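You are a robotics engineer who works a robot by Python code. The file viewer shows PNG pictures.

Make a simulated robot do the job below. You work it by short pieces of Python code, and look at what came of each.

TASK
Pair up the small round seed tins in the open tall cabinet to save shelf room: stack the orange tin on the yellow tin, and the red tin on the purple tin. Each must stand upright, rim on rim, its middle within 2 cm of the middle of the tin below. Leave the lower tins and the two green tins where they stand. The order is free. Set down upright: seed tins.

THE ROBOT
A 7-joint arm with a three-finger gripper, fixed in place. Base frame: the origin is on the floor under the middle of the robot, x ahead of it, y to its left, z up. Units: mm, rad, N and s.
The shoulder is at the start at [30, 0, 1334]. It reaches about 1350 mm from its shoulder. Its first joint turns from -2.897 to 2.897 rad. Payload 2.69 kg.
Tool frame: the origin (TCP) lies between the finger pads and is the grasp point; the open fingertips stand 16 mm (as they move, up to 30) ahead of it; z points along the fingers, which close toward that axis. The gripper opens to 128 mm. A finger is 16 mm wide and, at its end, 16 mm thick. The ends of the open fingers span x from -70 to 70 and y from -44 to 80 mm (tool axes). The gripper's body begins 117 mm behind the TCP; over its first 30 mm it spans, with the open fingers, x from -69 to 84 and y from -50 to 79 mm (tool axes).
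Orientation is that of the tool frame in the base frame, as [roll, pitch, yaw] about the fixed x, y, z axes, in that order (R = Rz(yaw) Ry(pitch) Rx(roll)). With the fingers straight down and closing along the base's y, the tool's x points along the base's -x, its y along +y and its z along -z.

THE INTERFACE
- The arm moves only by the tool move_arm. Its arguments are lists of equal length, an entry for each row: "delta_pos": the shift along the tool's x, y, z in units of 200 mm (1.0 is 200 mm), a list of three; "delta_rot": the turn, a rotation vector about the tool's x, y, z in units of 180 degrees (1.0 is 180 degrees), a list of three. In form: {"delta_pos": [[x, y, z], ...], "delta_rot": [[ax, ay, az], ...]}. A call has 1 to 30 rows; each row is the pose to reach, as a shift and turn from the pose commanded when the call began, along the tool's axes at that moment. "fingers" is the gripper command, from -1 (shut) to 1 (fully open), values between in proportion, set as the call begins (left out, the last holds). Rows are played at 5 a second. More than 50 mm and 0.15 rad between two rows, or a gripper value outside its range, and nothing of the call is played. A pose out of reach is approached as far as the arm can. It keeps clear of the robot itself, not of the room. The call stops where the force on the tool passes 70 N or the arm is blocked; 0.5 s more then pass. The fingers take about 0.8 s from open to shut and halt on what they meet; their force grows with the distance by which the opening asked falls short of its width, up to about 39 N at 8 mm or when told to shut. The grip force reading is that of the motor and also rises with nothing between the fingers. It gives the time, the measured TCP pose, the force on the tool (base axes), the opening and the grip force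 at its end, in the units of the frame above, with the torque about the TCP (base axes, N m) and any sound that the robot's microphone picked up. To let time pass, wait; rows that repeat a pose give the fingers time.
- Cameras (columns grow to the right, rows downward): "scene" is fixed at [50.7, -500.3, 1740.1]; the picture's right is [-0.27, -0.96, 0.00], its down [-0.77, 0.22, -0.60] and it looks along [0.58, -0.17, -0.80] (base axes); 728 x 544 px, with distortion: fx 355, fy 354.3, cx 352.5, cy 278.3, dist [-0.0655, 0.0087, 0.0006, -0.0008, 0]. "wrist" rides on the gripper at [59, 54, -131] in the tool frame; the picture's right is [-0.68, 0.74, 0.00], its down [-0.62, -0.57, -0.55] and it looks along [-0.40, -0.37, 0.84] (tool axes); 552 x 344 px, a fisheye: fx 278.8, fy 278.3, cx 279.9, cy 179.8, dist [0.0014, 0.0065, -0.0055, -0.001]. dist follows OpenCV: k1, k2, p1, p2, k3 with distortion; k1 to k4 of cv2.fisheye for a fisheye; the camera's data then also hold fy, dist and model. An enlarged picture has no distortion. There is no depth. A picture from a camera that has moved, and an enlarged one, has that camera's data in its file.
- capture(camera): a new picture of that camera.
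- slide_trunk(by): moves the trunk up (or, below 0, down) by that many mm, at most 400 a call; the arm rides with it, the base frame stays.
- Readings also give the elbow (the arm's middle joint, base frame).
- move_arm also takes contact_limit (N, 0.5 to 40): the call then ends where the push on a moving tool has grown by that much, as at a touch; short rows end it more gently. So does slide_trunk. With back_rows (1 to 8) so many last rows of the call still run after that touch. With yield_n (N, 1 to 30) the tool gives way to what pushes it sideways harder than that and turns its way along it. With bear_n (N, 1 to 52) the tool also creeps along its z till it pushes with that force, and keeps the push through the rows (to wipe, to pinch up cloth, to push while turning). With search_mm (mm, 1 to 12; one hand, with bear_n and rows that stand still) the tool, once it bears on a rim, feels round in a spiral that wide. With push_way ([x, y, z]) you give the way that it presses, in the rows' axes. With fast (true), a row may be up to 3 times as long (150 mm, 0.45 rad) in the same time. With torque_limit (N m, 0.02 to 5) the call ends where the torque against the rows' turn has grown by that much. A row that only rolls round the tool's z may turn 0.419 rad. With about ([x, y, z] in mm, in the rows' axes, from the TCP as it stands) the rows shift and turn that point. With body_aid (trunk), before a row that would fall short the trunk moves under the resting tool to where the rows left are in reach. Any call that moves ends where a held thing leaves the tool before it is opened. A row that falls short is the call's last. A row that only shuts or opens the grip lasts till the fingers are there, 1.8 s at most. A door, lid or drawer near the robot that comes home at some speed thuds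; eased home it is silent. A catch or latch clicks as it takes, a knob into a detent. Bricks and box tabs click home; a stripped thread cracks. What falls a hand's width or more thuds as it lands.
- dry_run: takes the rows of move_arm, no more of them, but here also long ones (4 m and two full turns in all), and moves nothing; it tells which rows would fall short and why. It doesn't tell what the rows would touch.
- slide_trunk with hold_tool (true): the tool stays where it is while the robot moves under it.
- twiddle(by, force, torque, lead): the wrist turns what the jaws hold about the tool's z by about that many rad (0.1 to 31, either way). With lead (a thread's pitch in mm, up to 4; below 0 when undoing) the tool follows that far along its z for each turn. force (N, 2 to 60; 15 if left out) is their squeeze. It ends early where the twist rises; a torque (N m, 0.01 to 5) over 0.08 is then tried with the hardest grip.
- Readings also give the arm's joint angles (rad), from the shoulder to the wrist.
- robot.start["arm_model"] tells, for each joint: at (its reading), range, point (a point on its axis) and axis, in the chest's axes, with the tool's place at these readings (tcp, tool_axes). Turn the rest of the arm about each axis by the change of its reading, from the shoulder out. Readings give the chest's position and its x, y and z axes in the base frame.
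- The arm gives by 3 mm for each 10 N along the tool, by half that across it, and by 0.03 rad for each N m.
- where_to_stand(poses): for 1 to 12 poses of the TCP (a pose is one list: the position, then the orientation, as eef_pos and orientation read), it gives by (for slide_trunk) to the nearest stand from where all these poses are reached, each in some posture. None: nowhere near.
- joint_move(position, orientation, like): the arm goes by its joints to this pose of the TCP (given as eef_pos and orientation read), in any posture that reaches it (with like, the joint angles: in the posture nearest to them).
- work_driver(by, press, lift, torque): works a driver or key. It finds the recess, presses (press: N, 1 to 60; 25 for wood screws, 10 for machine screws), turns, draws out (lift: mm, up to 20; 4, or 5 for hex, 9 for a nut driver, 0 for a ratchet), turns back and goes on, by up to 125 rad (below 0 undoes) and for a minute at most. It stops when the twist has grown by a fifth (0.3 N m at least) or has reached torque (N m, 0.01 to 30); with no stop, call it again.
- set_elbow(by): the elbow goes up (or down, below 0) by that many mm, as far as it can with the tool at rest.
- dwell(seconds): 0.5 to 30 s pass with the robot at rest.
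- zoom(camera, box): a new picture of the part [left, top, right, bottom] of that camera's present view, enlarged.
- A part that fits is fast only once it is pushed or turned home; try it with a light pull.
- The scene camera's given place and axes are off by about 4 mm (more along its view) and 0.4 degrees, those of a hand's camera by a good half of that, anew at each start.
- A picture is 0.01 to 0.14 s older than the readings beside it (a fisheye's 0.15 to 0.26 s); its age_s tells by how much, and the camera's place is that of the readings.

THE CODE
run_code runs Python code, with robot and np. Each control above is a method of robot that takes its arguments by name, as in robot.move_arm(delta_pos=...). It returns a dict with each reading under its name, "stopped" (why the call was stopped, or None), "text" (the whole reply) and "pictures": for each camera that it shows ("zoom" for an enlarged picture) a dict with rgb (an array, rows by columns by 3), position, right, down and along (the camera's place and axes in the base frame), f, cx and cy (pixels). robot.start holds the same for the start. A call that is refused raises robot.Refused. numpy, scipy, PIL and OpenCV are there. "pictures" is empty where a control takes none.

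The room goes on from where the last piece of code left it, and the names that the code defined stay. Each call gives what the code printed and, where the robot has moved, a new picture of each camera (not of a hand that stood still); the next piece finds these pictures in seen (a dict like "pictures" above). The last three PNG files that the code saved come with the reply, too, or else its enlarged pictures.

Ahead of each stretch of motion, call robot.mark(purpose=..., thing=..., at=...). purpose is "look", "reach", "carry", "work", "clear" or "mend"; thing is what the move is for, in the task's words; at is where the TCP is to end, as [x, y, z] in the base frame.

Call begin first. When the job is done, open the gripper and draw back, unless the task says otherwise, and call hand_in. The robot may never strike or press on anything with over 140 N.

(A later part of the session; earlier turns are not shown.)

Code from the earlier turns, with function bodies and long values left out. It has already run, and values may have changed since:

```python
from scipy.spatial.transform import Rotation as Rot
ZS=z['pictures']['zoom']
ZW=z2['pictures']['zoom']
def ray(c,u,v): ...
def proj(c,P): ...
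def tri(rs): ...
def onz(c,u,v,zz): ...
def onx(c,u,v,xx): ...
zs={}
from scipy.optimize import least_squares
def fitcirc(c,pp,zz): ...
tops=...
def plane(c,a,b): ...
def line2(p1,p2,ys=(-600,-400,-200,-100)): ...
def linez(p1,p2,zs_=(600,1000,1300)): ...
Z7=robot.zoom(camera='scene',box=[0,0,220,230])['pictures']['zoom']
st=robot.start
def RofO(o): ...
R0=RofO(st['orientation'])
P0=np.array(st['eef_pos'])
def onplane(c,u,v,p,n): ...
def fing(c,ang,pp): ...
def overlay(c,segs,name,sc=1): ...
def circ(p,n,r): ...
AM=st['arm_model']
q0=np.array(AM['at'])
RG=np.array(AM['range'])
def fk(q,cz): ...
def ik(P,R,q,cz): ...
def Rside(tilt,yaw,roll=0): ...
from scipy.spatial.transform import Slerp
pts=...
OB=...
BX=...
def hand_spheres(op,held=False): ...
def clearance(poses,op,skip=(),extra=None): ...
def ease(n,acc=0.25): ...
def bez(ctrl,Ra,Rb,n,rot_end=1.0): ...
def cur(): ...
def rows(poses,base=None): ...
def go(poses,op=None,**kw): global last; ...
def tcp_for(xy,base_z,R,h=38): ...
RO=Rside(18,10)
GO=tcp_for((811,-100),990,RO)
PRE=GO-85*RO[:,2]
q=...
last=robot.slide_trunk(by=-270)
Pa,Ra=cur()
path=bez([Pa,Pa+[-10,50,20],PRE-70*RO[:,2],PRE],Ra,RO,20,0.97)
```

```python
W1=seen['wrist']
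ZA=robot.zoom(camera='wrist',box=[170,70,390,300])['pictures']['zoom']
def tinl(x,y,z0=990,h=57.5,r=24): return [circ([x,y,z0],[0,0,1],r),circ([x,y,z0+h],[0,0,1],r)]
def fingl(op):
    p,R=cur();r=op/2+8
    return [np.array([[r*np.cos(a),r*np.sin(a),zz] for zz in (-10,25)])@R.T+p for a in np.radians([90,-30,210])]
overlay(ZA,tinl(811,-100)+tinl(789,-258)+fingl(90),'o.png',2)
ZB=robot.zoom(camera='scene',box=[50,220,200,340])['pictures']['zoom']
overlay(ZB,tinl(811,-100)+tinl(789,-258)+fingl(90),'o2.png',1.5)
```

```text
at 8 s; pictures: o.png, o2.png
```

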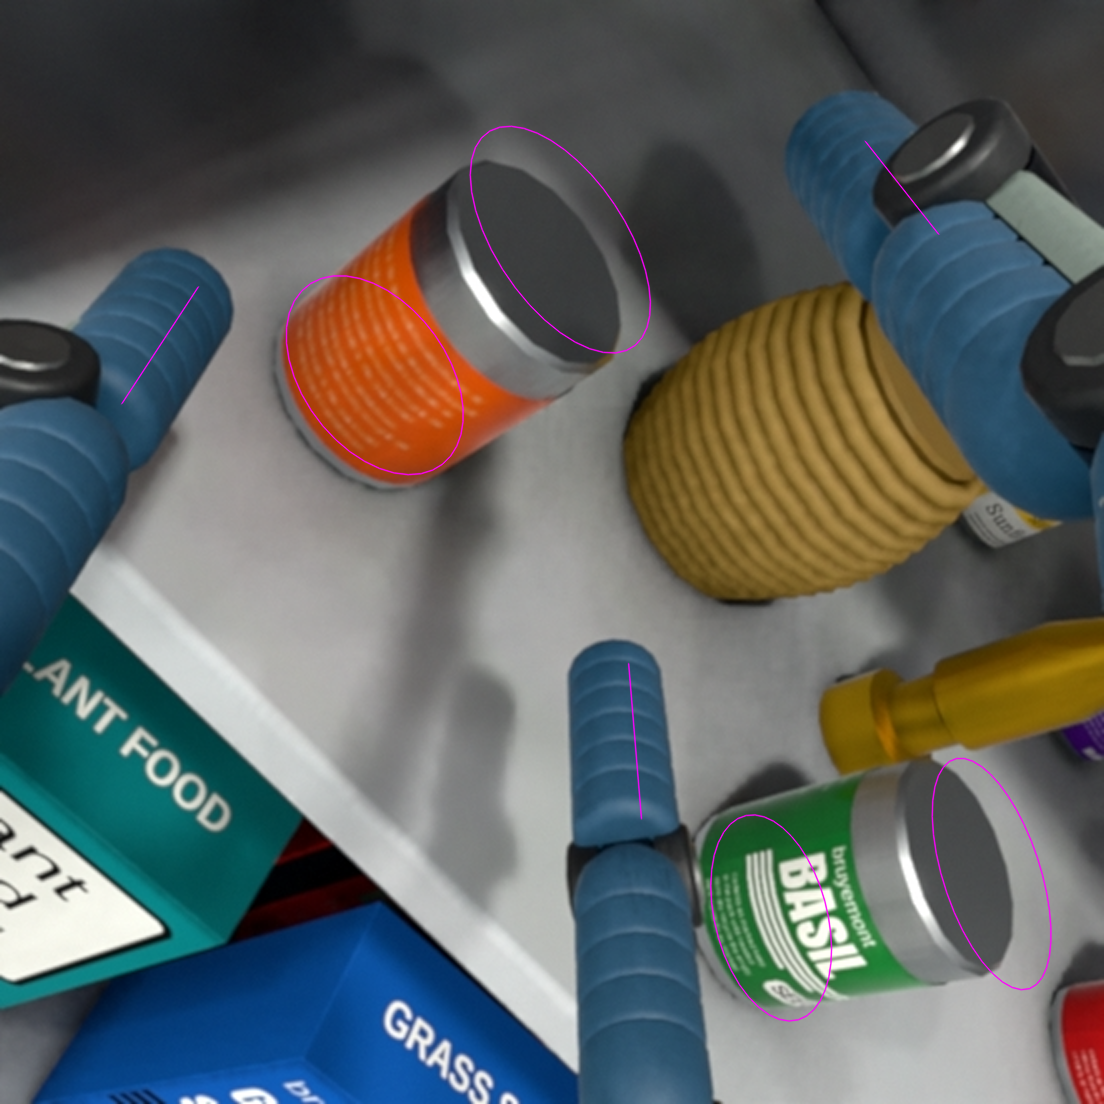

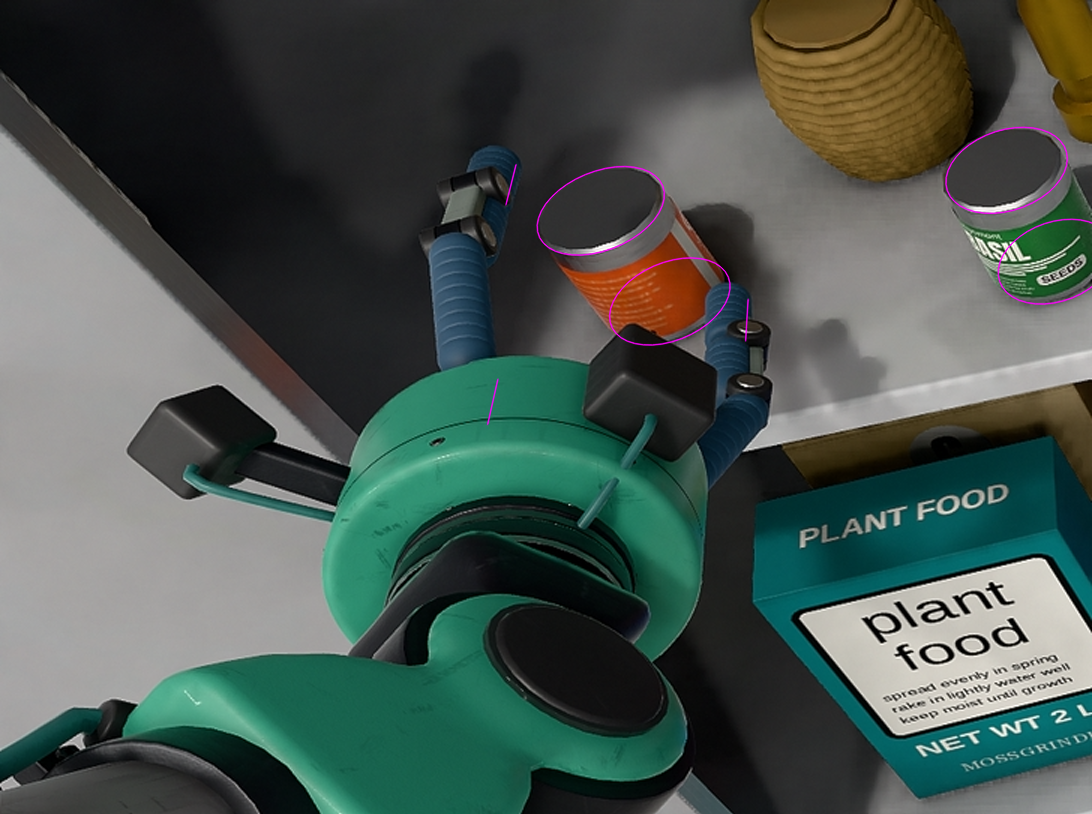

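```python
def sc_(pp,s): return [((u+.5)/s-.5,(v+.5)/s-.5) for u,v in pp]
names=['yellow','purple','red','orange','basil','lettuce']
obs=[]  # (cam, which, kind, thing, pts)
for k in ['yellow','purple','red','lettuce','basil']:
    obs.append((ZS,0,'ctr',k,[pts[k][0]],1.5));obs.append((ZW,1,'ctr',k,[pts[k][1]],1.0 if k!='yellow' else 2))
for k,(c,tp,bt) in tops.items():
    obs.append((zs[c],0,'top',k,tp[1:6],3));obs.append((zs[c],0,'cham',k,tp[7:],3));obs.append((zs[c],0,'bot',k,bt,3))
obs+= [(ZA,1,'top','orange',sc_([(487,161),(468,172),(460,200),(466,240),(488,283),(520,325),(560,354),(595,362),(614,348),(620,320),(610,275),(588,235),(555,195),(520,170)],2),1.5),
(ZA,1,'bot','orange',sc_([(277,360),(283,400),(305,440),(340,470),(378,488),(410,484)],2),1.5),
(ZA,1,'side','orange',sc_([(300,303),(350,262),(412,208),(440,472),(500,436),(555,400)],2),1.5),
(ZA,1,'top','basil',sc_([(932,760),(912,778),(905,815),(913,870),(935,920),(965,957),(992,968),(1010,950),(1014,910),(1000,850),(978,802),(955,772)],2),1.5),
(ZA,1,'bot','basil',sc_([(700,835),(695,880),(703,930),(725,975),(760,1005)],2),2)]
T1=cur()
obs+=[(ZA,1,'fing',(T1,210,53),sc_([(569,680),(574,820),(660,680),(678,810)],2),2),
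(ZA,1,'fing',(T1,-30,53),sc_([(80,325),(130,265),(160,440),(228,325)],2),2),
(ZA,1,'fing',(T1,90,53),sc_([(797,205),(850,280),(895,106)],2),2),
(ZB,0,'fax',(T1,90,53),sc_([(496,160)],1.5),1.5),(ZB,0,'fax',(T1,210,53),sc_([(729,300)],1.5),1.5),
(Z7,0,'fax',((P0,R0),90,72),[(328,492)],1.5),(Z7,0,'fax',((P0,R0),210,72),[(467,428)],1.5),(Z7,0,'fax',((P0,R0),-30,72),[(462,520)],1.5)]
def corr(c,e):
    B=np.stack([c['right'],c['down'],c['along']],1);B2=B@Rot.from_rotvec(np.radians(e[3:])).as_matrix()
    d=dict(c);d.update(position=c['position']+B@e[:3],right=B2[:,0],down=B2[:,1],along=B2[:,2]);return d
tt=np.linspace(0,2*np.pi,181)
def polyd(uv,pp):
    a=uv[:-1];b=uv[1:]-a;o=[]
    for p in np.array(pp):
        t=np.clip(((p-a)*b).sum(1)/(b*b).sum(1),0,1);d=p-a-t[:,None]*b;i=np.argmin((d*d).sum(1))
        o.append(np.hypot(*d[i])*np.sign(b[i,0]*d[i,1]-b[i,1]*d[i,0]))
    return np.array(o)
def ring(x,y,zz,r): return np.stack([x+r*np.cos(tt),y+r*np.sin(tt),zz+0*tt],1)
def res(x,show=False):
    E=[x[0:6],x[6:12]];z0,h,r,rt,rb,fr,fo=x[12:19];XY=dict(zip(names,x[19:].reshape(-1,2)))
    out=[E[0]/[3,3,5,.3,.3,.3],E[1]/[1.7,1.7,3,.2,.2,.2],[fo/1.5,(r-rt-1.5)/1,(r-rb-.5)/1]]
    for c,w,kind,k,pp,s in obs:
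        c=corr(c,E[w])
        if kind=='ctr': e=(proj(c,[*XY[k],z0+h])[0]-pp[0])
        elif kind in('top','cham','bot'):
            zz,rr={'top':(z0+h,rt),'cham':(z0+h-1.5,r),'bot':(z0,rb)}[kind];e=polyd(proj(c,ring(*XY[k],zz,rr)),pp)
        else:
            if kind=='side':a=np.array([*XY[k],z0+h/2]);u=np.array([0,0,1.]);rr=r
            else:
                (p,R),an,rad=k;an=np.radians(an);a=p+R@[(rad+fo)*np.cos(an),(rad+fo)*np.sin(an),5];u=R[:,2];rr=fr
            e=[]
            for q in pp:
                o,d=ray(c,*q);n=np.cross(d,u);n/=np.linalg.norm(n);dd=(a-o)@n
                e.append((dd if kind=='fax' else abs(dd)-rr)*c['f']/((a-o)@c['along']))
        if show:print(kind,k if isinstance(k,str) else k[1],np.round(e,1))
        out.append(np.array(e)/s)
    return np.concatenate(out)
X=np.r_[np.zeros(12),988,56,24,22.5,23.5,8,0,np.array([OB[k][:2] for k in names]).ravel()]
def solve(show=False):
    global X,XY
    s=least_squares(res,X,loss='soft_l1',x_scale='jac');X=s.x;sd=np.sqrt(np.diag(np.linalg.inv(s.jac.T@s.jac)))
    print('scene',X[:6],'wrist',X[6:12]);print('z0,h,r,rt,rb,fr,fo',X[12:19],sd[12:19])
    XY=dict(zip(names,X[19:].reshape(-1,2)))
    for i,k in enumerate(names):print(k,XY[k],sd[19+2*i:21+2*i])
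    if show:res(X,True)
solve(True)
overlay(corr(ZA,X[6:12]),sum([tinl(*XY[k],X[12],X[13],X[15]) for k in names],[])+fingl(90),'o.png',2)
```

```text
Traceback (most recent call last):
  File "code10", line 6, in <module>
    obs.append((ZS,0,'ctr',k,[pts[k][0]],1.5));obs.append((ZW,1,'ctr',k,[pts[k][1]],1.0 if k!='yellow' else 2))
                              ~~~^^^
IndexError: only integers, slices (`:`), ellipsis (`...`), numpy.newaxis (`None`) and integer or boolean arrays are valid indices
at 8 s; pictures: none, as the robot has not moved
```

```python
CP={'yellow':((333,151),(409,396)),'purple':((411,164),(324,409)),'red':((445,250),(223,344)),'lettuce':((623,266),(65,387)),'basil':((274,329),(317,201))}
obs=[]
for k in CP:
    obs.append((ZS,0,'ctr',k,[CP[k][0]],1.5));obs.append((ZW,1,'ctr',k,[CP[k][1]],1.0 if k!='yellow' else 2))
for k,(c,tp,bt) in tops.items():
    obs.append((zs[c],0,'top',k,tp[1:6],3));obs.append((zs[c],0,'cham',k,tp[7:],3));obs.append((zs[c],0,'bot',k,bt,3))
obs+= [(ZA,1,'top','orange',sc_([(487,161),(468,172),(460,200),(466,240),(488,283),(520,325),(560,354),(595,362),(614,348),(620,320),(610,275),(588,235),(555,195),(520,170)],2),1.5),
(ZA,1,'bot','orange',sc_([(277,360),(283,400),(305,440),(340,470),(378,488),(410,484)],2),1.5),
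(ZA,1,'side','orange',sc_([(300,303),(350,262),(412,208),(440,472),(500,436),(555,400)],2),1.5),
(ZA,1,'top','basil',sc_([(932,760),(912,778),(905,815),(913,870),(935,920),(965,957),(992,968),(1010,950),(1014,910),(1000,850),(978,802),(955,772)],2),1.5),
(ZA,1,'bot','basil',sc_([(700,835),(695,880),(703,930),(725,975),(760,1005)],2),2)]
T1=cur()
obs+=[(ZA,1,'fing',(T1,210,53),sc_([(569,680),(574,820),(660,680),(678,810)],2),2),
(ZA,1,'fing',(T1,-30,53),sc_([(80,325),(130,265),(160,440),(228,325)],2),2),
(ZA,1,'fing',(T1,90,53),sc_([(797,205),(850,280),(895,106)],2),2),
(ZB,0,'fax',(T1,90,53),sc_([(496,160)],1.5),2),(ZB,0,'fax',(T1,210,53),sc_([(729,300)],1.5),2),
(Z7,0,'fax',((P0,R0),90,72),[(328,492)],1.5),(Z7,0,'fax',((P0,R0),210,72),[(467,428)],1.5),(Z7,0,'fax',((P0,R0),-30,72),[(462,520)],1.5)]
def corr(c,e):
    B=np.stack([c['right'],c['down'],c['along']],1);B2=B@Rot.from_rotvec(np.radians(e[3:])).as_matrix()
    d=dict(c);d.update(position=c['position']+B@e[:3],right=B2[:,0],down=B2[:,1],along=B2[:,2]);return d
tt=np.linspace(0,2*np.pi,181)
def polyd(uv,pp):
    a=uv[:-1];b=uv[1:]-a;o=[]
    for p in np.array(pp):
        t=np.clip(((p-a)*b).sum(1)/(b*b).sum(1),0,1);d=p-a-t[:,None]*b;i=np.argmin((d*d).sum(1))
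        o.append(np.hypot(*d[i])*np.sign(b[i,0]*d[i,1]-b[i,1]*d[i,0]))
    return np.array(o)
def ring(x,y,zz,r): return np.stack([x+r*np.cos(tt),y+r*np.sin(tt),zz+0*tt],1)
def res(x,show=False):
    E=[x[0:6],x[6:12]];z0,h,r,rt,rb,fr,fo=x[12:19];XY=dict(zip(names,x[19:].reshape(-1,2)))
    out=[E[0]/[3,3,5,.3,.3,.3],E[1]/[1.7,1.7,3,.2,.2,.2],[fo/1.5,(r-rt-1.5)/1,(r-rb-.5)/1]]
    for c,w,kind,k,pp,s in obs:
        c=corr(c,E[w])
        if kind=='ctr': e=(proj(c,[*XY[k],z0+h])[0]-pp[0])
        elif kind in('top','cham','bot'):
            zz,rr={'top':(z0+h,rt),'cham':(z0+h-1.5,r),'bot':(z0,rb)}[kind];e=polyd(proj(c,ring(*XY[k],zz,rr)),pp)
        else:
            if kind=='side':a=np.array([*XY[k],z0+h/2]);u=np.array([0,0,1.]);rr=r
            else:
                (p,R),an,rad=k;an=np.radians(an);a=p+R@[(rad+fo)*np.cos(an),(rad+fo)*np.sin(an),5];u=R[:,2];rr=fr
            e=[]
            for q in pp:
                o,d=ray(c,*q);n=np.cross(d,u);n/=np.linalg.norm(n);dd=(a-o)@n
                e.append((dd if kind=='fax' else abs(dd)-rr)*c['f']/((a-o)@c['along']))
        if show:print(kind,k if isinstance(k,str) else k[1],np.round(e,1))
        out.append(np.array(e)/s)
    return np.concatenate(out)
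X=np.r_[np.zeros(12),988,56,24,22.5,23.5,8,0,np.array([OB[k][:2] for k in names]).ravel()]
def solve(show=False):
    global X,XY
    s=least_squares(res,X,loss='soft_l1',x_scale='jac',max_nfev=40);X=s.x;sd=np.sqrt(np.diag(np.linalg.inv(s.jac.T@s.jac)))
    print('scene',X[:6],'wrist',X[6:12]);print('z0,h,r,rt,rb,fr,fo',X[12:19],sd[12:19])
    XY=dict(zip(names,X[19:].reshape(-1,2)))
    for i,k in enumerate(names):print(k,XY[k],sd[19+2*i:21+2*i])
    if show:res(X,True)
solve(True)
overlay(corr(ZA,X[6:12]),sum([tinl(*XY[k],X[12],X[13],X[15]) for k in names],[])+fingl(90),'o.png',2)
```

```text
scene [-0.51 -0.83  5.21  0.03  0.24 -0.2 ] wrist [ 2.95 -0.37  0.12  0.07 -0.19  0.15]
z0,h,r,rt,rb,fr,fo [981.54  58.56  24.12  22.29  23.5    7.51  -0.28] [1.28 0.68 0.27 0.21 0.46 0.19 0.52]
yellow [1059.57 -323.49] [2.1  1.74]
purple [1011.77 -405.88] [2.   1.93]
red [ 861.85 -427.36] [1.48 1.73]
orange [ 816.   -102.82] [1.42 0.49]
basil [ 795.62 -260.17] [1.2  1.15]
lettuce [ 789.19 -596.83] [1.75 2.7 ]
ctr yellow [-1.  -1.6]
ctr yellow [ 0.3 -0.9]
ctr purple [-0.4 -1. ]
ctr purple [ 0.  -0.8]
ctr red [-0.5 -0.6]
ctr red [-0.1  0.5]
ctr lettuce [-0.5  0.2]
ctr lettuce [-0.2  0.3]
ctr basil [-0. -1.]
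ctr basil [-1.   1.2]
top yellow [ 3.1  4.   0.5 -0.1  1.7]
cham yellow [ 2.7  2.   0.4 -0.6]
bot yellow [ 1.  -0.   0.7  0.5 -1.6 -0.9]
top purple [ 1.8  1.6 -0.6 -0.7  2. ]
cham purple [ 1.8 -0.4  0.8 -1.1]
bot purple [ 0.   1.2  1.6 -0.7 -1.3 -0.9]
top red [3.4 3.3 0.6 0.3 5.5]
cham red [ 6.1  3.5 -1.2 -3.1]
bot red [ 3.3  1.4  1.2 -0.2 -1.1 -1. ]
top orange [ 0.2 -1.3 -1.1  1.   3.3]
cham orange [-2.4  1.  -0.4 -2. ]
bot orange [ 1.8 -0.2  0.5  0.4 -0.4 -1.6]
top orange [ 0.8  0.6 -0.8 -1.4 -2.8 -2.4 -2.2 -0.4 -0.3 -0.9 -1.6 -2.3 -1.9 -1.2]
bot orange [-0.4  0.9  1.4  0.3  1.  -0.5]
side orange [-0.  -0.6 -0.1  0.3  0.8 -0.1]
top basil [ 0.5 -0.5  0.1  0.5 -0.2 -0.5  0.6  0.6 -0.1 -1.4 -1.3 -0.6]
bot basil [-0.8 -3.1 -3.2 -3.  -0.6]
fing 210 [ 1.  -0.3 -0.7  0.9]
fing -30 [-0.2 -0.5 -1.6 -0.4]
fing 90 [ 4.5 -0.7  0.4]
fax 90 [-0.6]
fax 210 [-0.6]
fax 90 [-0.5]
fax 210 [-1.6]
fax -30 [0.3]
at 8 s; pictures: o.png
```

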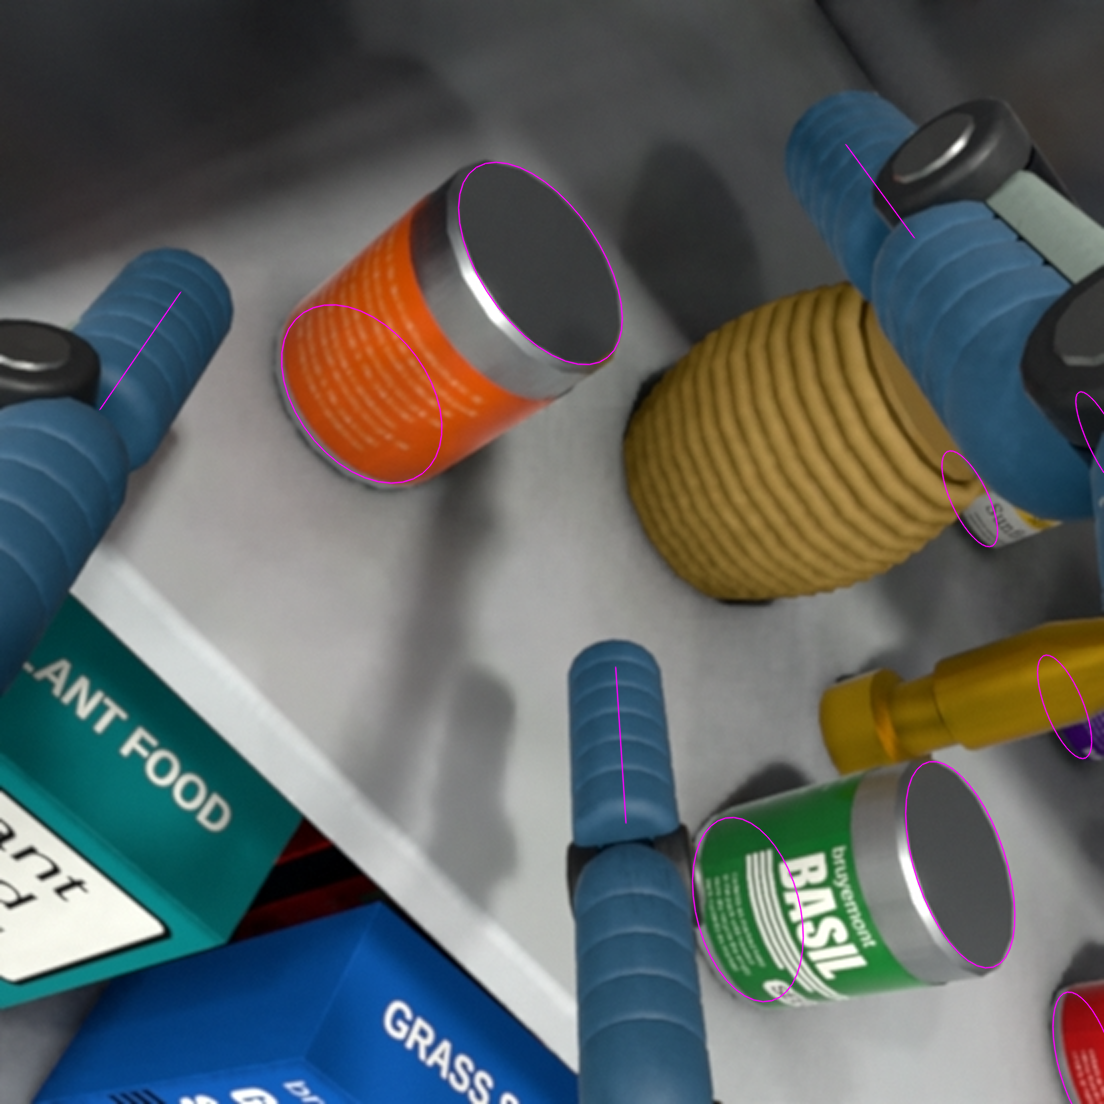

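```python
cS=lambda c:corr(c,X[:6]);cW=lambda c:corr(c,X[6:12])
print('shelf', line2(plane(cS(ZS),(30,468),(680,332)),plane(cW(ZW),(5,358),(415,3))))
print('upper', line2(plane(cS(ZS),(0,127),(665,27)),plane(cW(ZW),(145,550),(551,333))))
print([onz(cS(ZS),*p,X[12]) for p in [(30,468),(680,332)]],[onx(cS(ZS),*p,737) for p in [(0,127),(665,27)]])
nz=tri([ray(cS(ZS),284,234),ray(cW(ZW),359,303)]);tw=tri([ray(cS(ZS),201,257),ray(cW(ZW),448,241)]);print(nz,tw)
for k in names:OB[k]=(*XY[k],24.2,X[12]+X[13])
OB['nozzle']=(*nz[0][:2],13,nz[0][2]);OB['twine']=(*tw[0][:2],43,tw[0][2])
GO=tcp_for(XY['orange'],X[12],RO);print(GO)
p,R=cur()
path=bez([p,GO-40*RO[:,2],GO],R,RO,7)
CAM2=np.array([[-65,60,-140,25]])
print(clearance(path,90,extra=CAM2))
robot.mark(purpose="reach",thing="orange tin",at=GO.tolist())
go(path)
assert not last['stopped'] and np.linalg.norm(last['force'])<4
def grip(op):
    global last
    last=robot.move_arm(delta_pos=[[0,0,0]],delta_rot=[[0,0,0]],fingers=op/64-1);print(last['text'])
grip(48)
```

```text
shelf [[ 736.02 -600.    985.41]
 [ 736.03 -400.    984.09]
 [ 736.04 -200.    982.78]
 [ 736.05 -100.    982.12]]
upper [[ 752.13 -600.   1313.08]
 [ 754.26 -400.   1311.78]
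 [ 756.38 -200.   1310.48]
 [ 757.44 -100.   1309.84]]
[array([736.12, -23.1 , 981.54]), array([ 739.77, -641.61,  981.54])] [array([ 737.  , -180.48, 1322.25]), array([ 737.  , -642.79, 1322.26])]
(array([ 880.83, -284.01, 1079.76]), [0.8, 0.8]) (array([ 899.57, -195.38, 1053.15]), [0.7, 0.7])
[ 814.14 -103.15 1039.6 ]
{'yellow': 254, 'purple': 282, 'red': 246, 'lettuce': 380, 'basil': 70, 'orange': 13, 'nozzle': 124, 'twine': 30, 'shelf': 9, 'upper': 153, 'ldoor': 26, 'right': 416}
clock: 10.2
eef_pos: [812.6, -102.2, 1039.9]
orientation: [1.884, 0.003, 1.743]
force: [0.5, 0.2, 0.0]
moment: [-0.02, -0.01, 0.0]
gripper_width: 90.0
finger_force: 0.1
joint angles: [0.276, -0.243, 1.101, 1.562, 2.388, 0.646, -1.077]
elbow: [196.0, -46.4, 1479.0]
joints allow a turn about the tool's z of: [4.189, -2.269]
trunk travel left (down, up): [-11.0, 339.0]
chest position: [0.5, -0.1, 1064.9]
chest axes: [[1.0, -0.0003, 0.0], [0.0003, 1.0, 0.0], [0.0, 0.0, 1.0]]
clock: 15.4
eef_pos: [812.8, -102.2, 1040.2]
orientation: [1.886, 0.003, 1.743]
force: [-0.8, 0.0, -1.6]
mean force: [0.02, -0.08, -0.4]
moment: [0.0, 0.0, 0.0]
gripper_width: 53.6
finger_force: 23.3
joint angles: [0.276, -0.244, 1.101, 1.562, 2.386, 0.646, -1.075]
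elbow: [196.0, -46.4, 1479.0]
joints allow a turn about the tool's z of: [4.189, -2.269]
trunk travel left (down, up): [-11.0, 339.0]
chest position: [0.6, -0.1, 1064.9]
chest axes: [[1.0, -0.0003, -0.0001], [0.0003, 1.0, 0.0], [0.0001, 0.0, 1.0]]
at 15 s; pictures: scene, wrist
```

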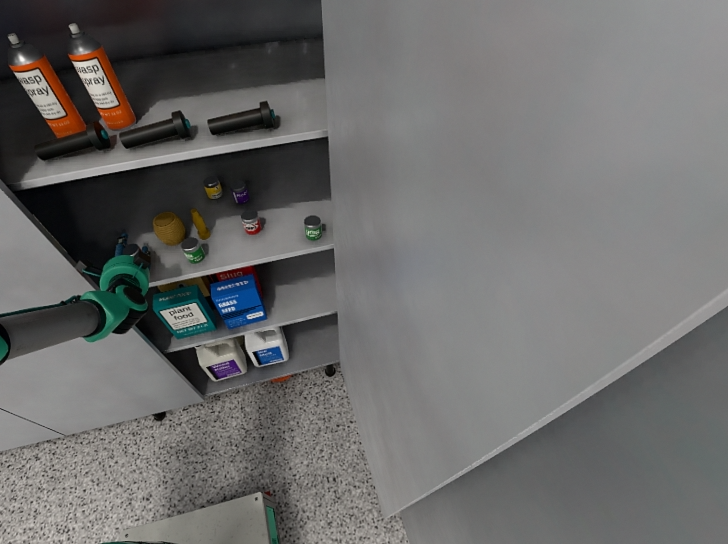

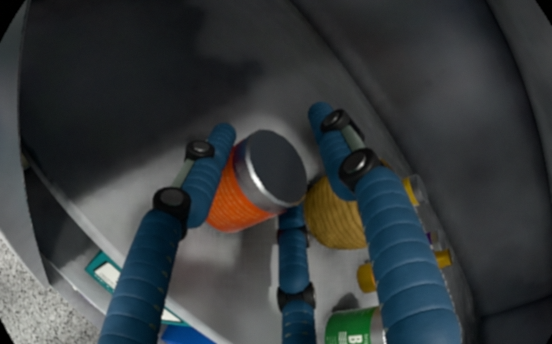

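```python
TG=cur()
ZC=robot.zoom(camera='wrist',box=[180,100,340,260])['pictures']['zoom']
overlay(cW(ZC),tinl(*XY['orange'],X[12],X[13],X[15])+fingl(53.6),'o.png',2)
ZD=robot.zoom(camera='wrist',box=[345,165,465,300])['pictures']['zoom']
overlay(cW(ZD),sum([tinl(*XY[k],X[12],X[13],X[15]) for k in ('yellow','purple')],[])+[circ(nz[0],[0,0,1],8)],'o2.png',2)
```

```text
at 15 s; pictures: o.png, o2.png
```

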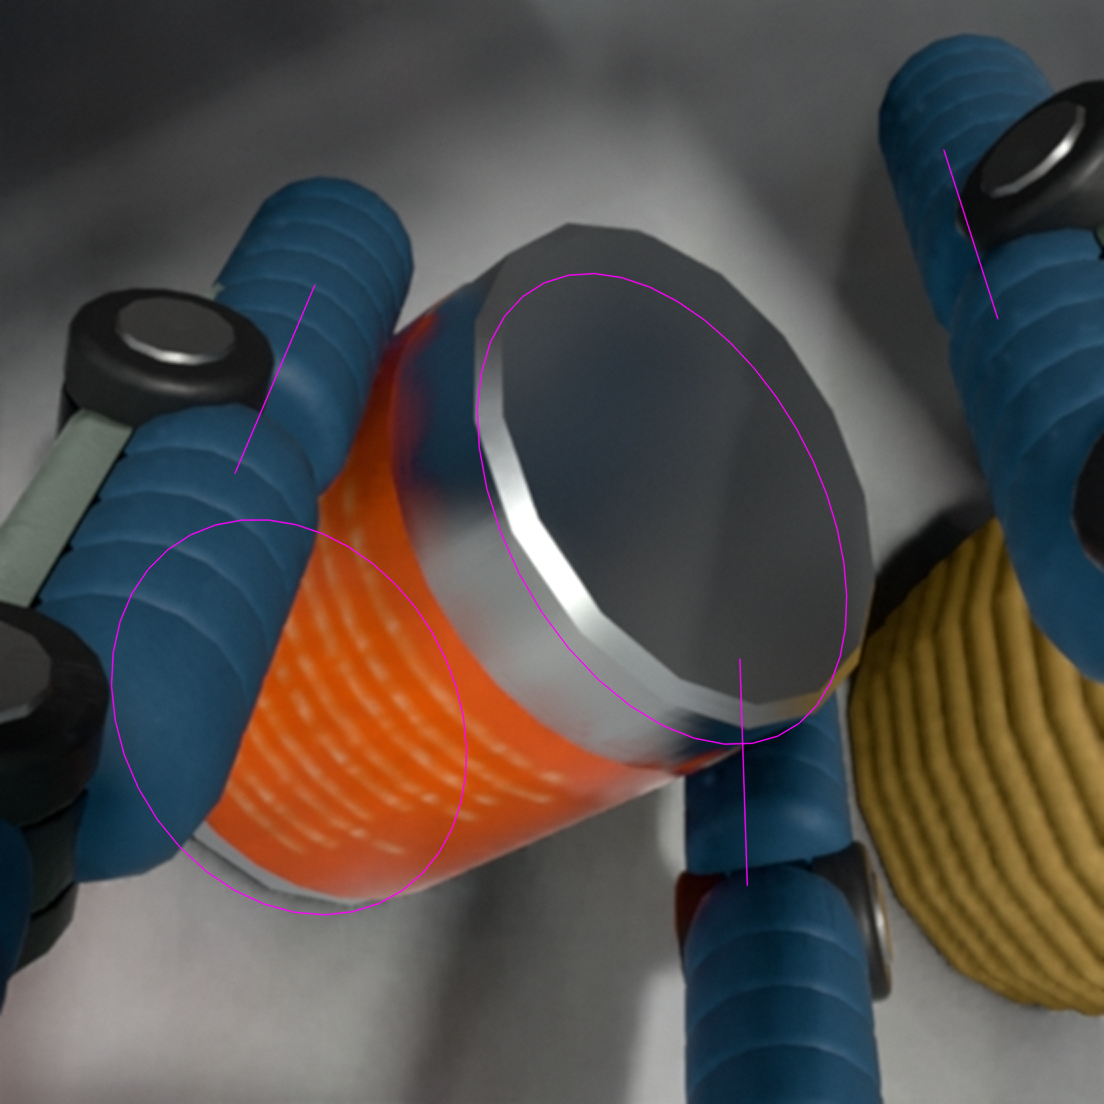

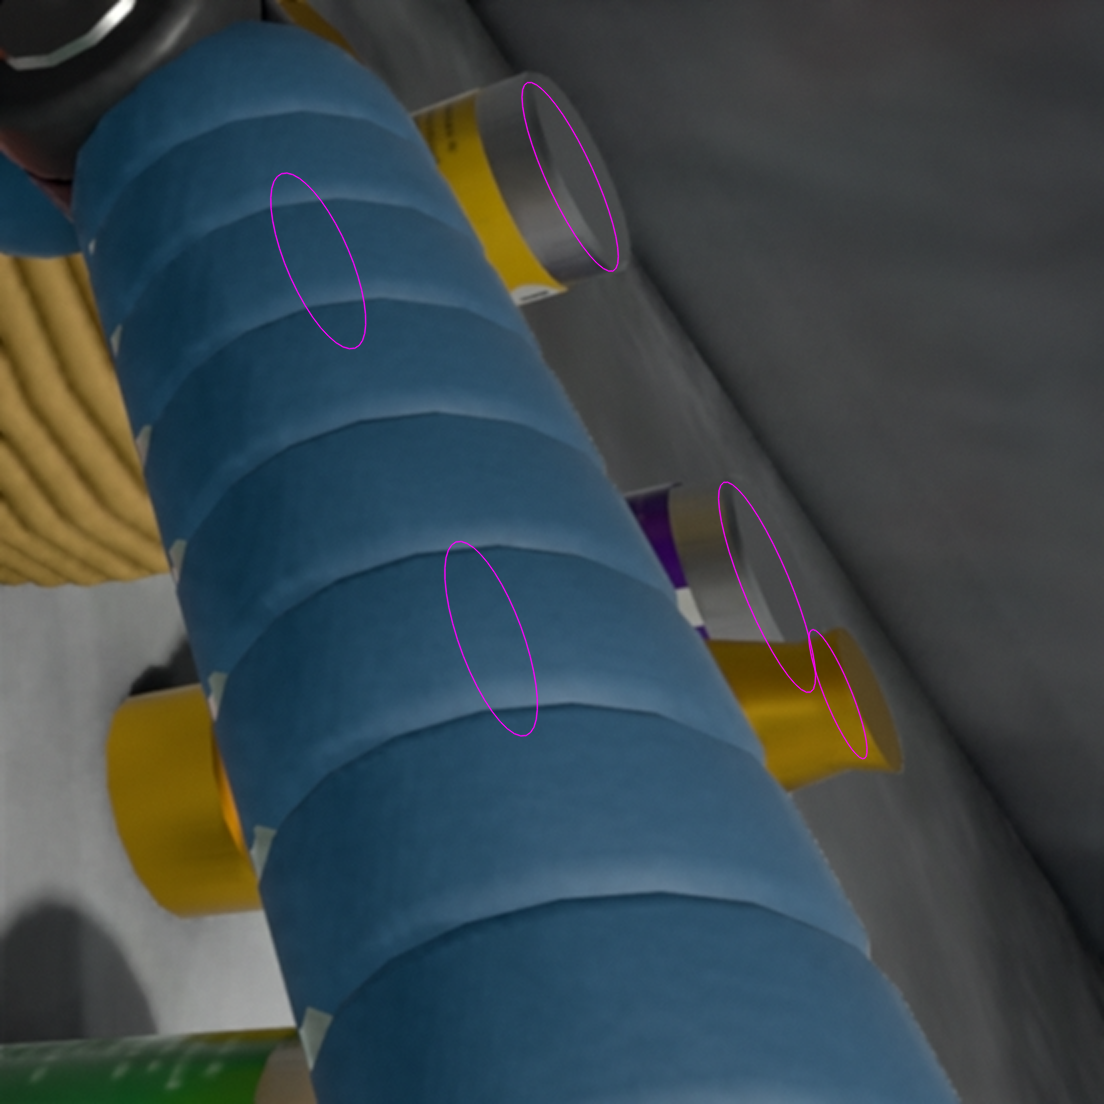

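```python
obs+=[(ZD,1,'top','yellow',sc_([(535,76),(538,120),(560,178),(592,232),(622,262),(629,235),(610,172),(572,105)],2),2),
(ZD,1,'side','yellow',sc_([(420,113),(475,92),(520,305),(565,290)],2),2),
(ZD,1,'side','purple',sc_([(630,495),(675,485)],2),2),
(ZD,1,'top','purple',sc_([(735,520),(755,578),(778,625)],2),3)]
solve()
nz=tri([ray(cS(ZS),284,234),ray(cW(ZW),359,303),ray(cW(ZD),435,350)]);print(nz)
def fit_held(views,init):
    z0,h,r,rt,rb=X[12:17]
    def f(x):
        Rt=Rot.from_rotvec([x[3],x[4],0]).as_matrix();o_=[]
        for c,kind,pp,s in views:
            if kind=='side':
                a=x[:3]+Rt[:,2]*h/2
                for q in pp:
                    o,d=ray(c,*q);n=np.cross(d,Rt[:,2]);n/=np.linalg.norm(n);o_.append([(abs((a-o)@n)-r)*c['f']/((a-o)@c['along'])/s])
            elif kind=='ctr': o_.append((proj(c,x[:3]+Rt[:,2]*h)[0]-pp[0])/s)
            else:
                zz,rr={'top':(h,rt),'bot':(0,rb)}[kind];o_.append(polyd(proj(c,ring(0,0,zz,rr)@Rt.T+x[:3]),pp)/s)
        return np.concatenate(o_)
    s=least_squares(f,np.r_[init,0,0],x_scale='jac',loss='soft_l1');print('base',s.x[:3],'tilt deg',np.degrees(s.x[3:]),'res',s.fun.round(1));return s.x
hv=[(cW(ZC),'top',sc_([(568,223),(637,231),(717,270),(783,335),(833,412),(863,497),(820,690),(758,703),(682,677),(603,612),(540,517),(503,412),(500,320)],2),1.5),
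(cW(ZC),'bot',sc_([(195,838),(265,885),(350,905)],2),2),(cW(ZC),'side',sc_([(450,878),(660,782),(410,323)],2),1.5)]
H=fit_held(hv,[*XY['orange'],X[12]])
print('in tool',TG[1].T@(H[:3]-TG[0]))
ZE=robot.zoom(camera='scene',box=[100,222,180,282])['pictures']['zoom']
overlay(cS(ZE),tinl(*XY['orange'],X[12],X[13],X[15])+fingl(53.6),'o2.png',1.5)
```

```text
scene [ 0.98  0.92 -2.01  0.06  0.38 -0.09] wrist [ 4.12 -0.8  -0.22 -0.08 -0.5   0.37]
z0,h,r,rt,rb,fr,fo [980.79  59.12  24.24  22.32  23.58   7.52  -0.13] [1.26 0.66 0.23 0.19 0.46 0.21 0.53]
yellow [1061.85 -325.8 ] [1.58 1.37]
purple [1013.1  -408.89] [1.4  1.58]
red [ 862.09 -429.92] [1.12 1.4 ]
orange [ 816.54 -102.96] [1.46 0.49]
basil [ 795.   -260.26] [1.08 1.06]
lettuce [ 788.22 -600.19] [1.61 2.34]
(array([ 879.54, -285.83, 1081.8 ]), [1.0, 0.7, 0.3])
base [ 816.03 -101.22  986.1 ] tilt deg [-0.46  0.56] res [ 3.1 -0.1  0.1 -0.2 -0.1 -0.6  0.7  0.5  0.1  0.1 -0.5 -0.2  0.5 -0.3 -0.5  0.3  0.3 -0.6 -0.7]
in tool [  0.57 -50.39  19.96]
at 15 s; pictures: o2.png
```

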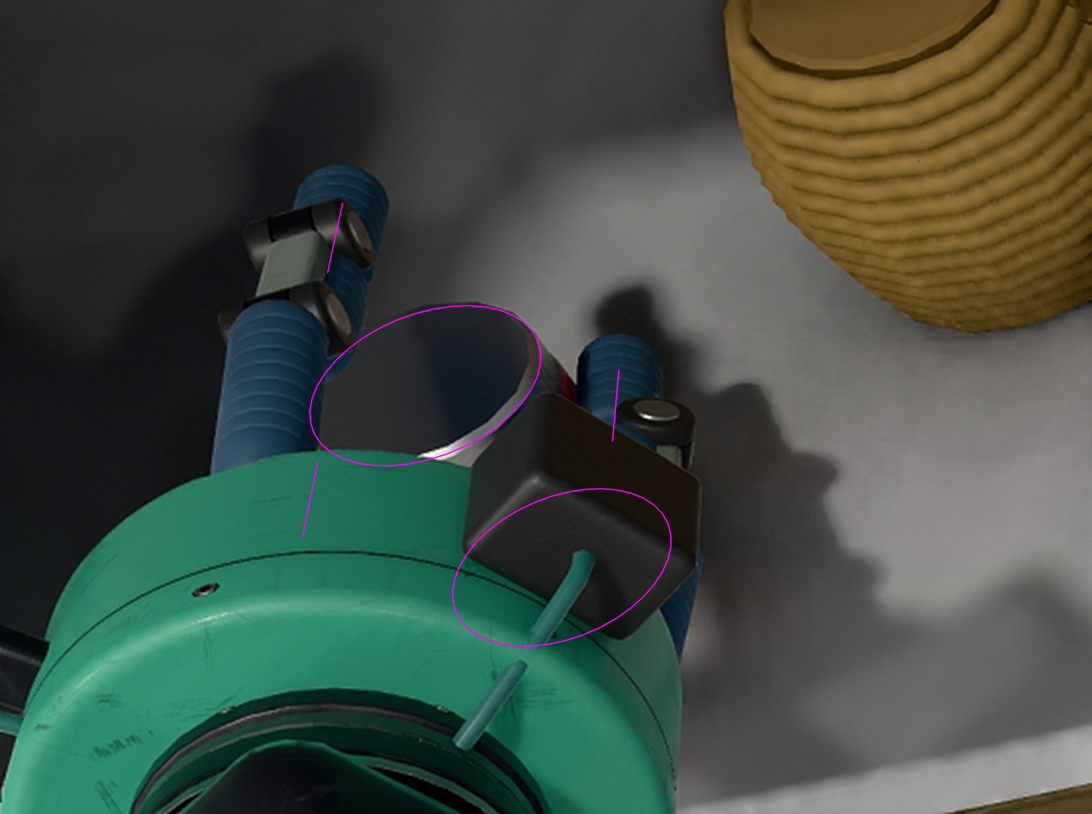

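```python
for k in names:OB[k]=(*XY[k],24.2,X[12]+X[13])
OB['nozzle']=(*nz[0][:2],13,1085);OB['twine']=(895,-196,45,1064)
OFF=np.array([0.3,-51,20.2])
def tin_spheres(off,R):
    return np.array([[*(off+R.T@[22*np.cos(a),22*np.sin(a),zz]),2.5] for a in np.linspace(0,2*np.pi,16,endpoint=False) for zz in (2.5,30,56)])
def arm_clear(path):
    q=np.array(last['joint angles']);cz=last['chest position'][2];out={}
    for p,R in path:
        q,e=ik(p,R,q,cz);_,_,pp,ax=fk(q,cz)
        Xs=pp[5]-np.linspace(0,350,36)[:,None]*ax[4];rr=np.where(np.linspace(0,350,36)<60,62,52)
        for k,(lo,hi) in BX.items():
            out[k]=min(out.get(k,999),round((np.linalg.norm(np.maximum(np.maximum(lo-Xs,Xs-hi),0),axis=1)-rr).min()))
    return out,q
def dense(path,k=4):
    o=[]
    for (a,Ra),(b,Rb) in zip(path,path[1:]):o+=[(a+(b-a)*t,Ra) for t in np.arange(k)/k]
    return o+[path[-1]]
TOP=X[12]+X[13]
PY=np.array([*XY['yellow'],TOP])-RO@OFF;print(PY)
p,R=cur()
path=bez([p,[p[0],p[1]-2,1110],[835,-125,1145],[940,-205,1142],[1040,-305,1135],PY+[0,0,18]],R,RO,18)
print(np.array([a for a,_ in path]).round())
print(clearance(dense(path),54,skip=['orange'],extra=np.r_[CAM2,tin_spheres(OFF,RO)]));print(arm_clear(path))
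q=np.array(last['joint angles']);_,_,pp,ax=fk(q,last['chest position'][2])
ZF=robot.zoom(camera='scene',box=[0,230,180,370])['pictures']['zoom']
overlay(cS(ZF),[circ(pp[5]-d*ax[4],ax[4],r) for d,r in [(0,62),(80,52),(160,52)]]+[np.array([pp[5]-62*ax[5],pp[5]+62*ax[5]])],'o.png',1.5)
```

```text
[1058.5  -326.69 1094.66]
[[ 813. -102. 1044.]
 [ 813. -103. 1054.]
 [ 814. -104. 1071.]
 [ 816. -107. 1094.]
 [ 826. -115. 1120.]
 [ 845. -132. 1135.]
 [ 869. -150. 1141.]
 [ 892. -169. 1142.]
 [ 915. -189. 1142.]
 [ 938. -208. 1141.]
 [ 960. -229. 1140.]
 [ 982. -249. 1138.]
 [1004. -270. 1136.]
 [1025. -291. 1131.]
 [1040. -307. 1126.]
 [1051. -318. 1120.]
 [1057. -325. 1115.]
 [1059. -327. 1113.]]
{'yellow': 18, 'purple': 52, 'red': 83, 'lettuce': 196, 'basil': 84, 'nozzle': 32, 'twine': 19, 'shelf': -1, 'upper': 36, 'ldoor': 25, 'right': 202}
({'shelf': 147, 'upper': 16, 'ldoor': 147, 'right': 203}, array([ 0.45,  0.47,  0.57,  1.04,  1.76,  0.6 , -0.45]))
at 15 s; pictures: o.png
```

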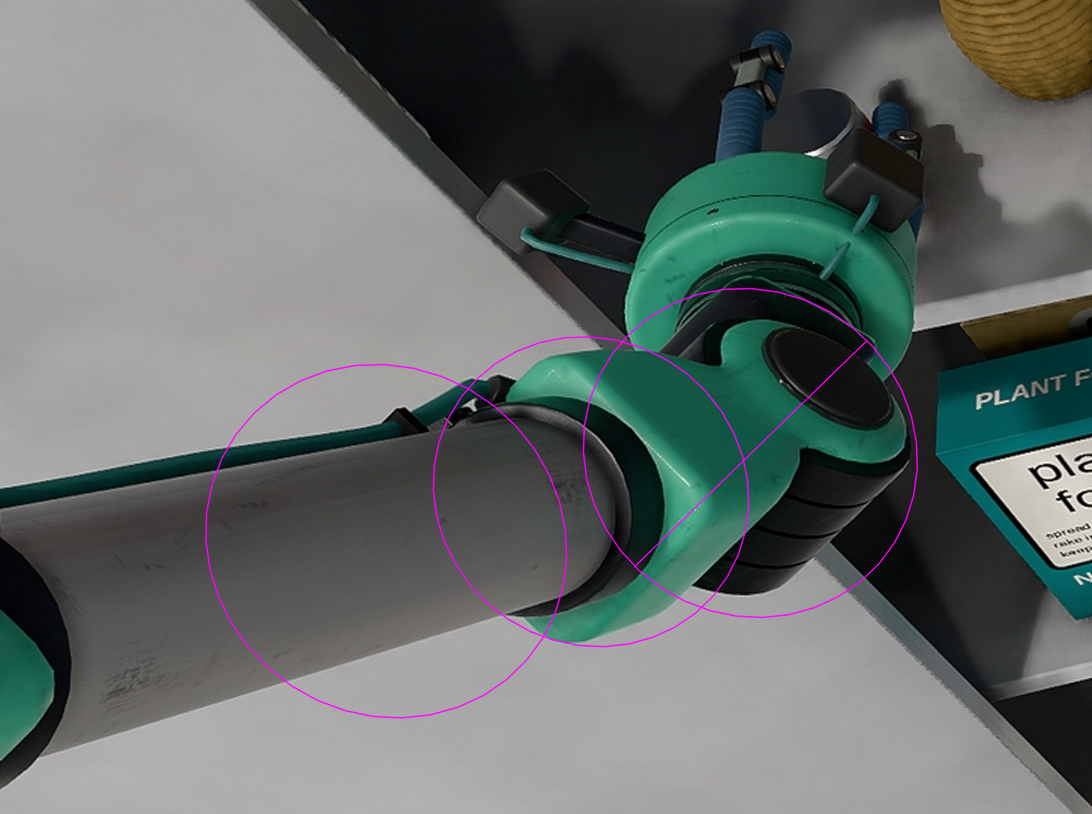

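```python
BX['shelf']=([735,-660,960],[1300,600,982])
p,R=cur()
path=bez([p,[p[0],p[1]-2,1110],[835,-125,1146],[935,-200,1142],[1005,-270,1120],PY+[0,0,18]],R,RO,18)
c1=clearance(dense(path),54,skip=['orange'],extra=np.r_[CAM2,tin_spheres(OFF,RO)]);c2=arm_clear(path);print(c1,c2)
assert c1['nozzle']>15 and c1['twine']>14 and c2[0]['upper']>20
d=robot.dry_run(**rows(path))['text'];print(d);assert 'every row' in d
robot.mark(purpose="carry",thing="orange tin",at=PY.tolist())
go(path)
```

```text
{'yellow': 18, 'purple': 52, 'red': 83, 'lettuce': 196, 'basil': 76, 'nozzle': 19, 'twine': 15, 'shelf': 7, 'upper': 46, 'ldoor': 25, 'right': 202} ({'shelf': 155, 'upper': 19, 'ldoor': 146, 'right': 203}, array([ 0.45,  0.47,  0.58,  1.03,  1.76,  0.6 , -0.45]))
Traceback (most recent call last):
  File "code16", line 6, in <module>
    assert c1['nozzle']>15 and c1['twine']>14 and c2[0]['upper']>20
           ^^^^^^^^^^^^^^^^^^^^^^^^^^^^^^^^^^^^^^^^^^^^^^^^^^^^^^^^
AssertionError
at 15 s; pictures: none, as the robot has not moved
```

```python
path=bez([p,[p[0],p[1]-2,1112],[835,-125,1148],[935,-200,1144],[1008,-272,1123],PY+[0,0,14]],R,RO,18)
d=robot.dry_run(**rows(path))['text'];print(d);assert 'every row' in d
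robot.mark(purpose="carry",thing="orange tin",at=PY.tolist())
go(path)
```

```text
every row is in reach
clock: 19.8
eef_pos: [1060.9, -324.7, 1107.3]
orientation: [1.88, -0.005, 1.748]
force: [0.3, -0.5, -0.5]
moment: [0.02, 0.03, 0.03]
gripper_width: 53.6
finger_force: 22.7
joint angles: [0.452, 0.471, 0.6, 1.014, 1.77, 0.611, -0.457]
elbow: [378.4, -172.6, 1403.2]
joints allow a turn about the tool's z of: [3.491, -3.142]
trunk travel left (down, up): [-11.0, 339.0]
chest position: [0.7, -0.2, 1064.9]
chest axes: [[1.0, -0.0003, -0.0002], [0.0003, 1.0, 0.0001], [0.0002, -0.0001, 1.0]]
at 20 s; pictures: scene, wrist
```

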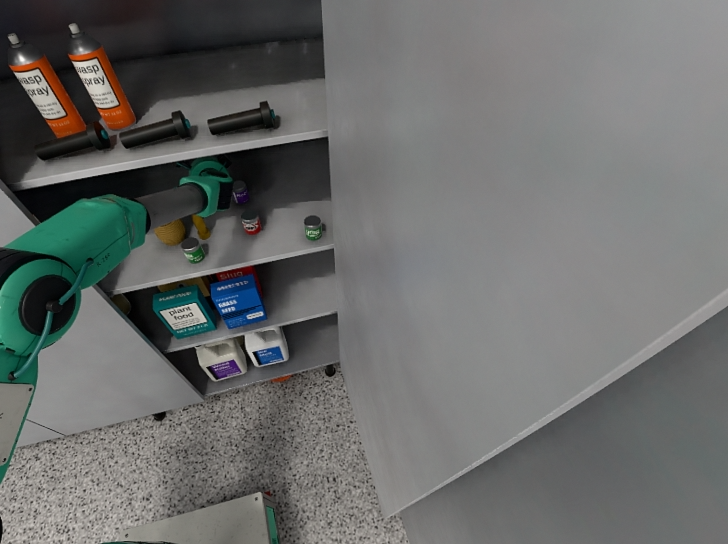

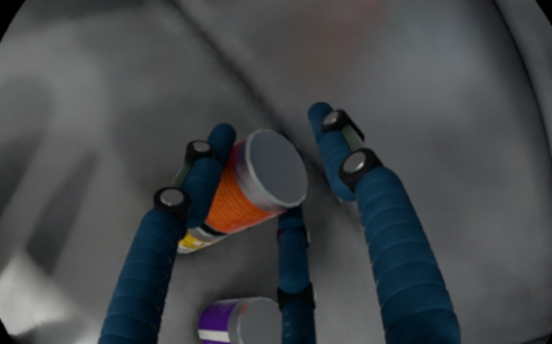

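```python
TH=cur()
ZG=robot.zoom(camera='wrist',box=[150,115,330,344])['pictures']['zoom']
b=TH[0]+TH[1]@OFF;print(b)
overlay(cW(ZG),sum([tinl(*XY[k],X[12],X[13],X[16]) for k in ('yellow','purple')],[])+tinl(*b,X[13],X[15]),'o.png',2)
ZH=robot.zoom(camera='wrist',box=[160,190,260,280])['pictures']['zoom']
overlay(cW(ZH),sum([tinl(*XY[k],X[12],X[13],X[16]) for k in ('yellow','purple')],[])+tinl(*b,X[13],X[16]),'o2.png',2)
```

```text
[1064.46 -323.48 1052.57]
at 20 s; pictures: o.png, o2.png
```

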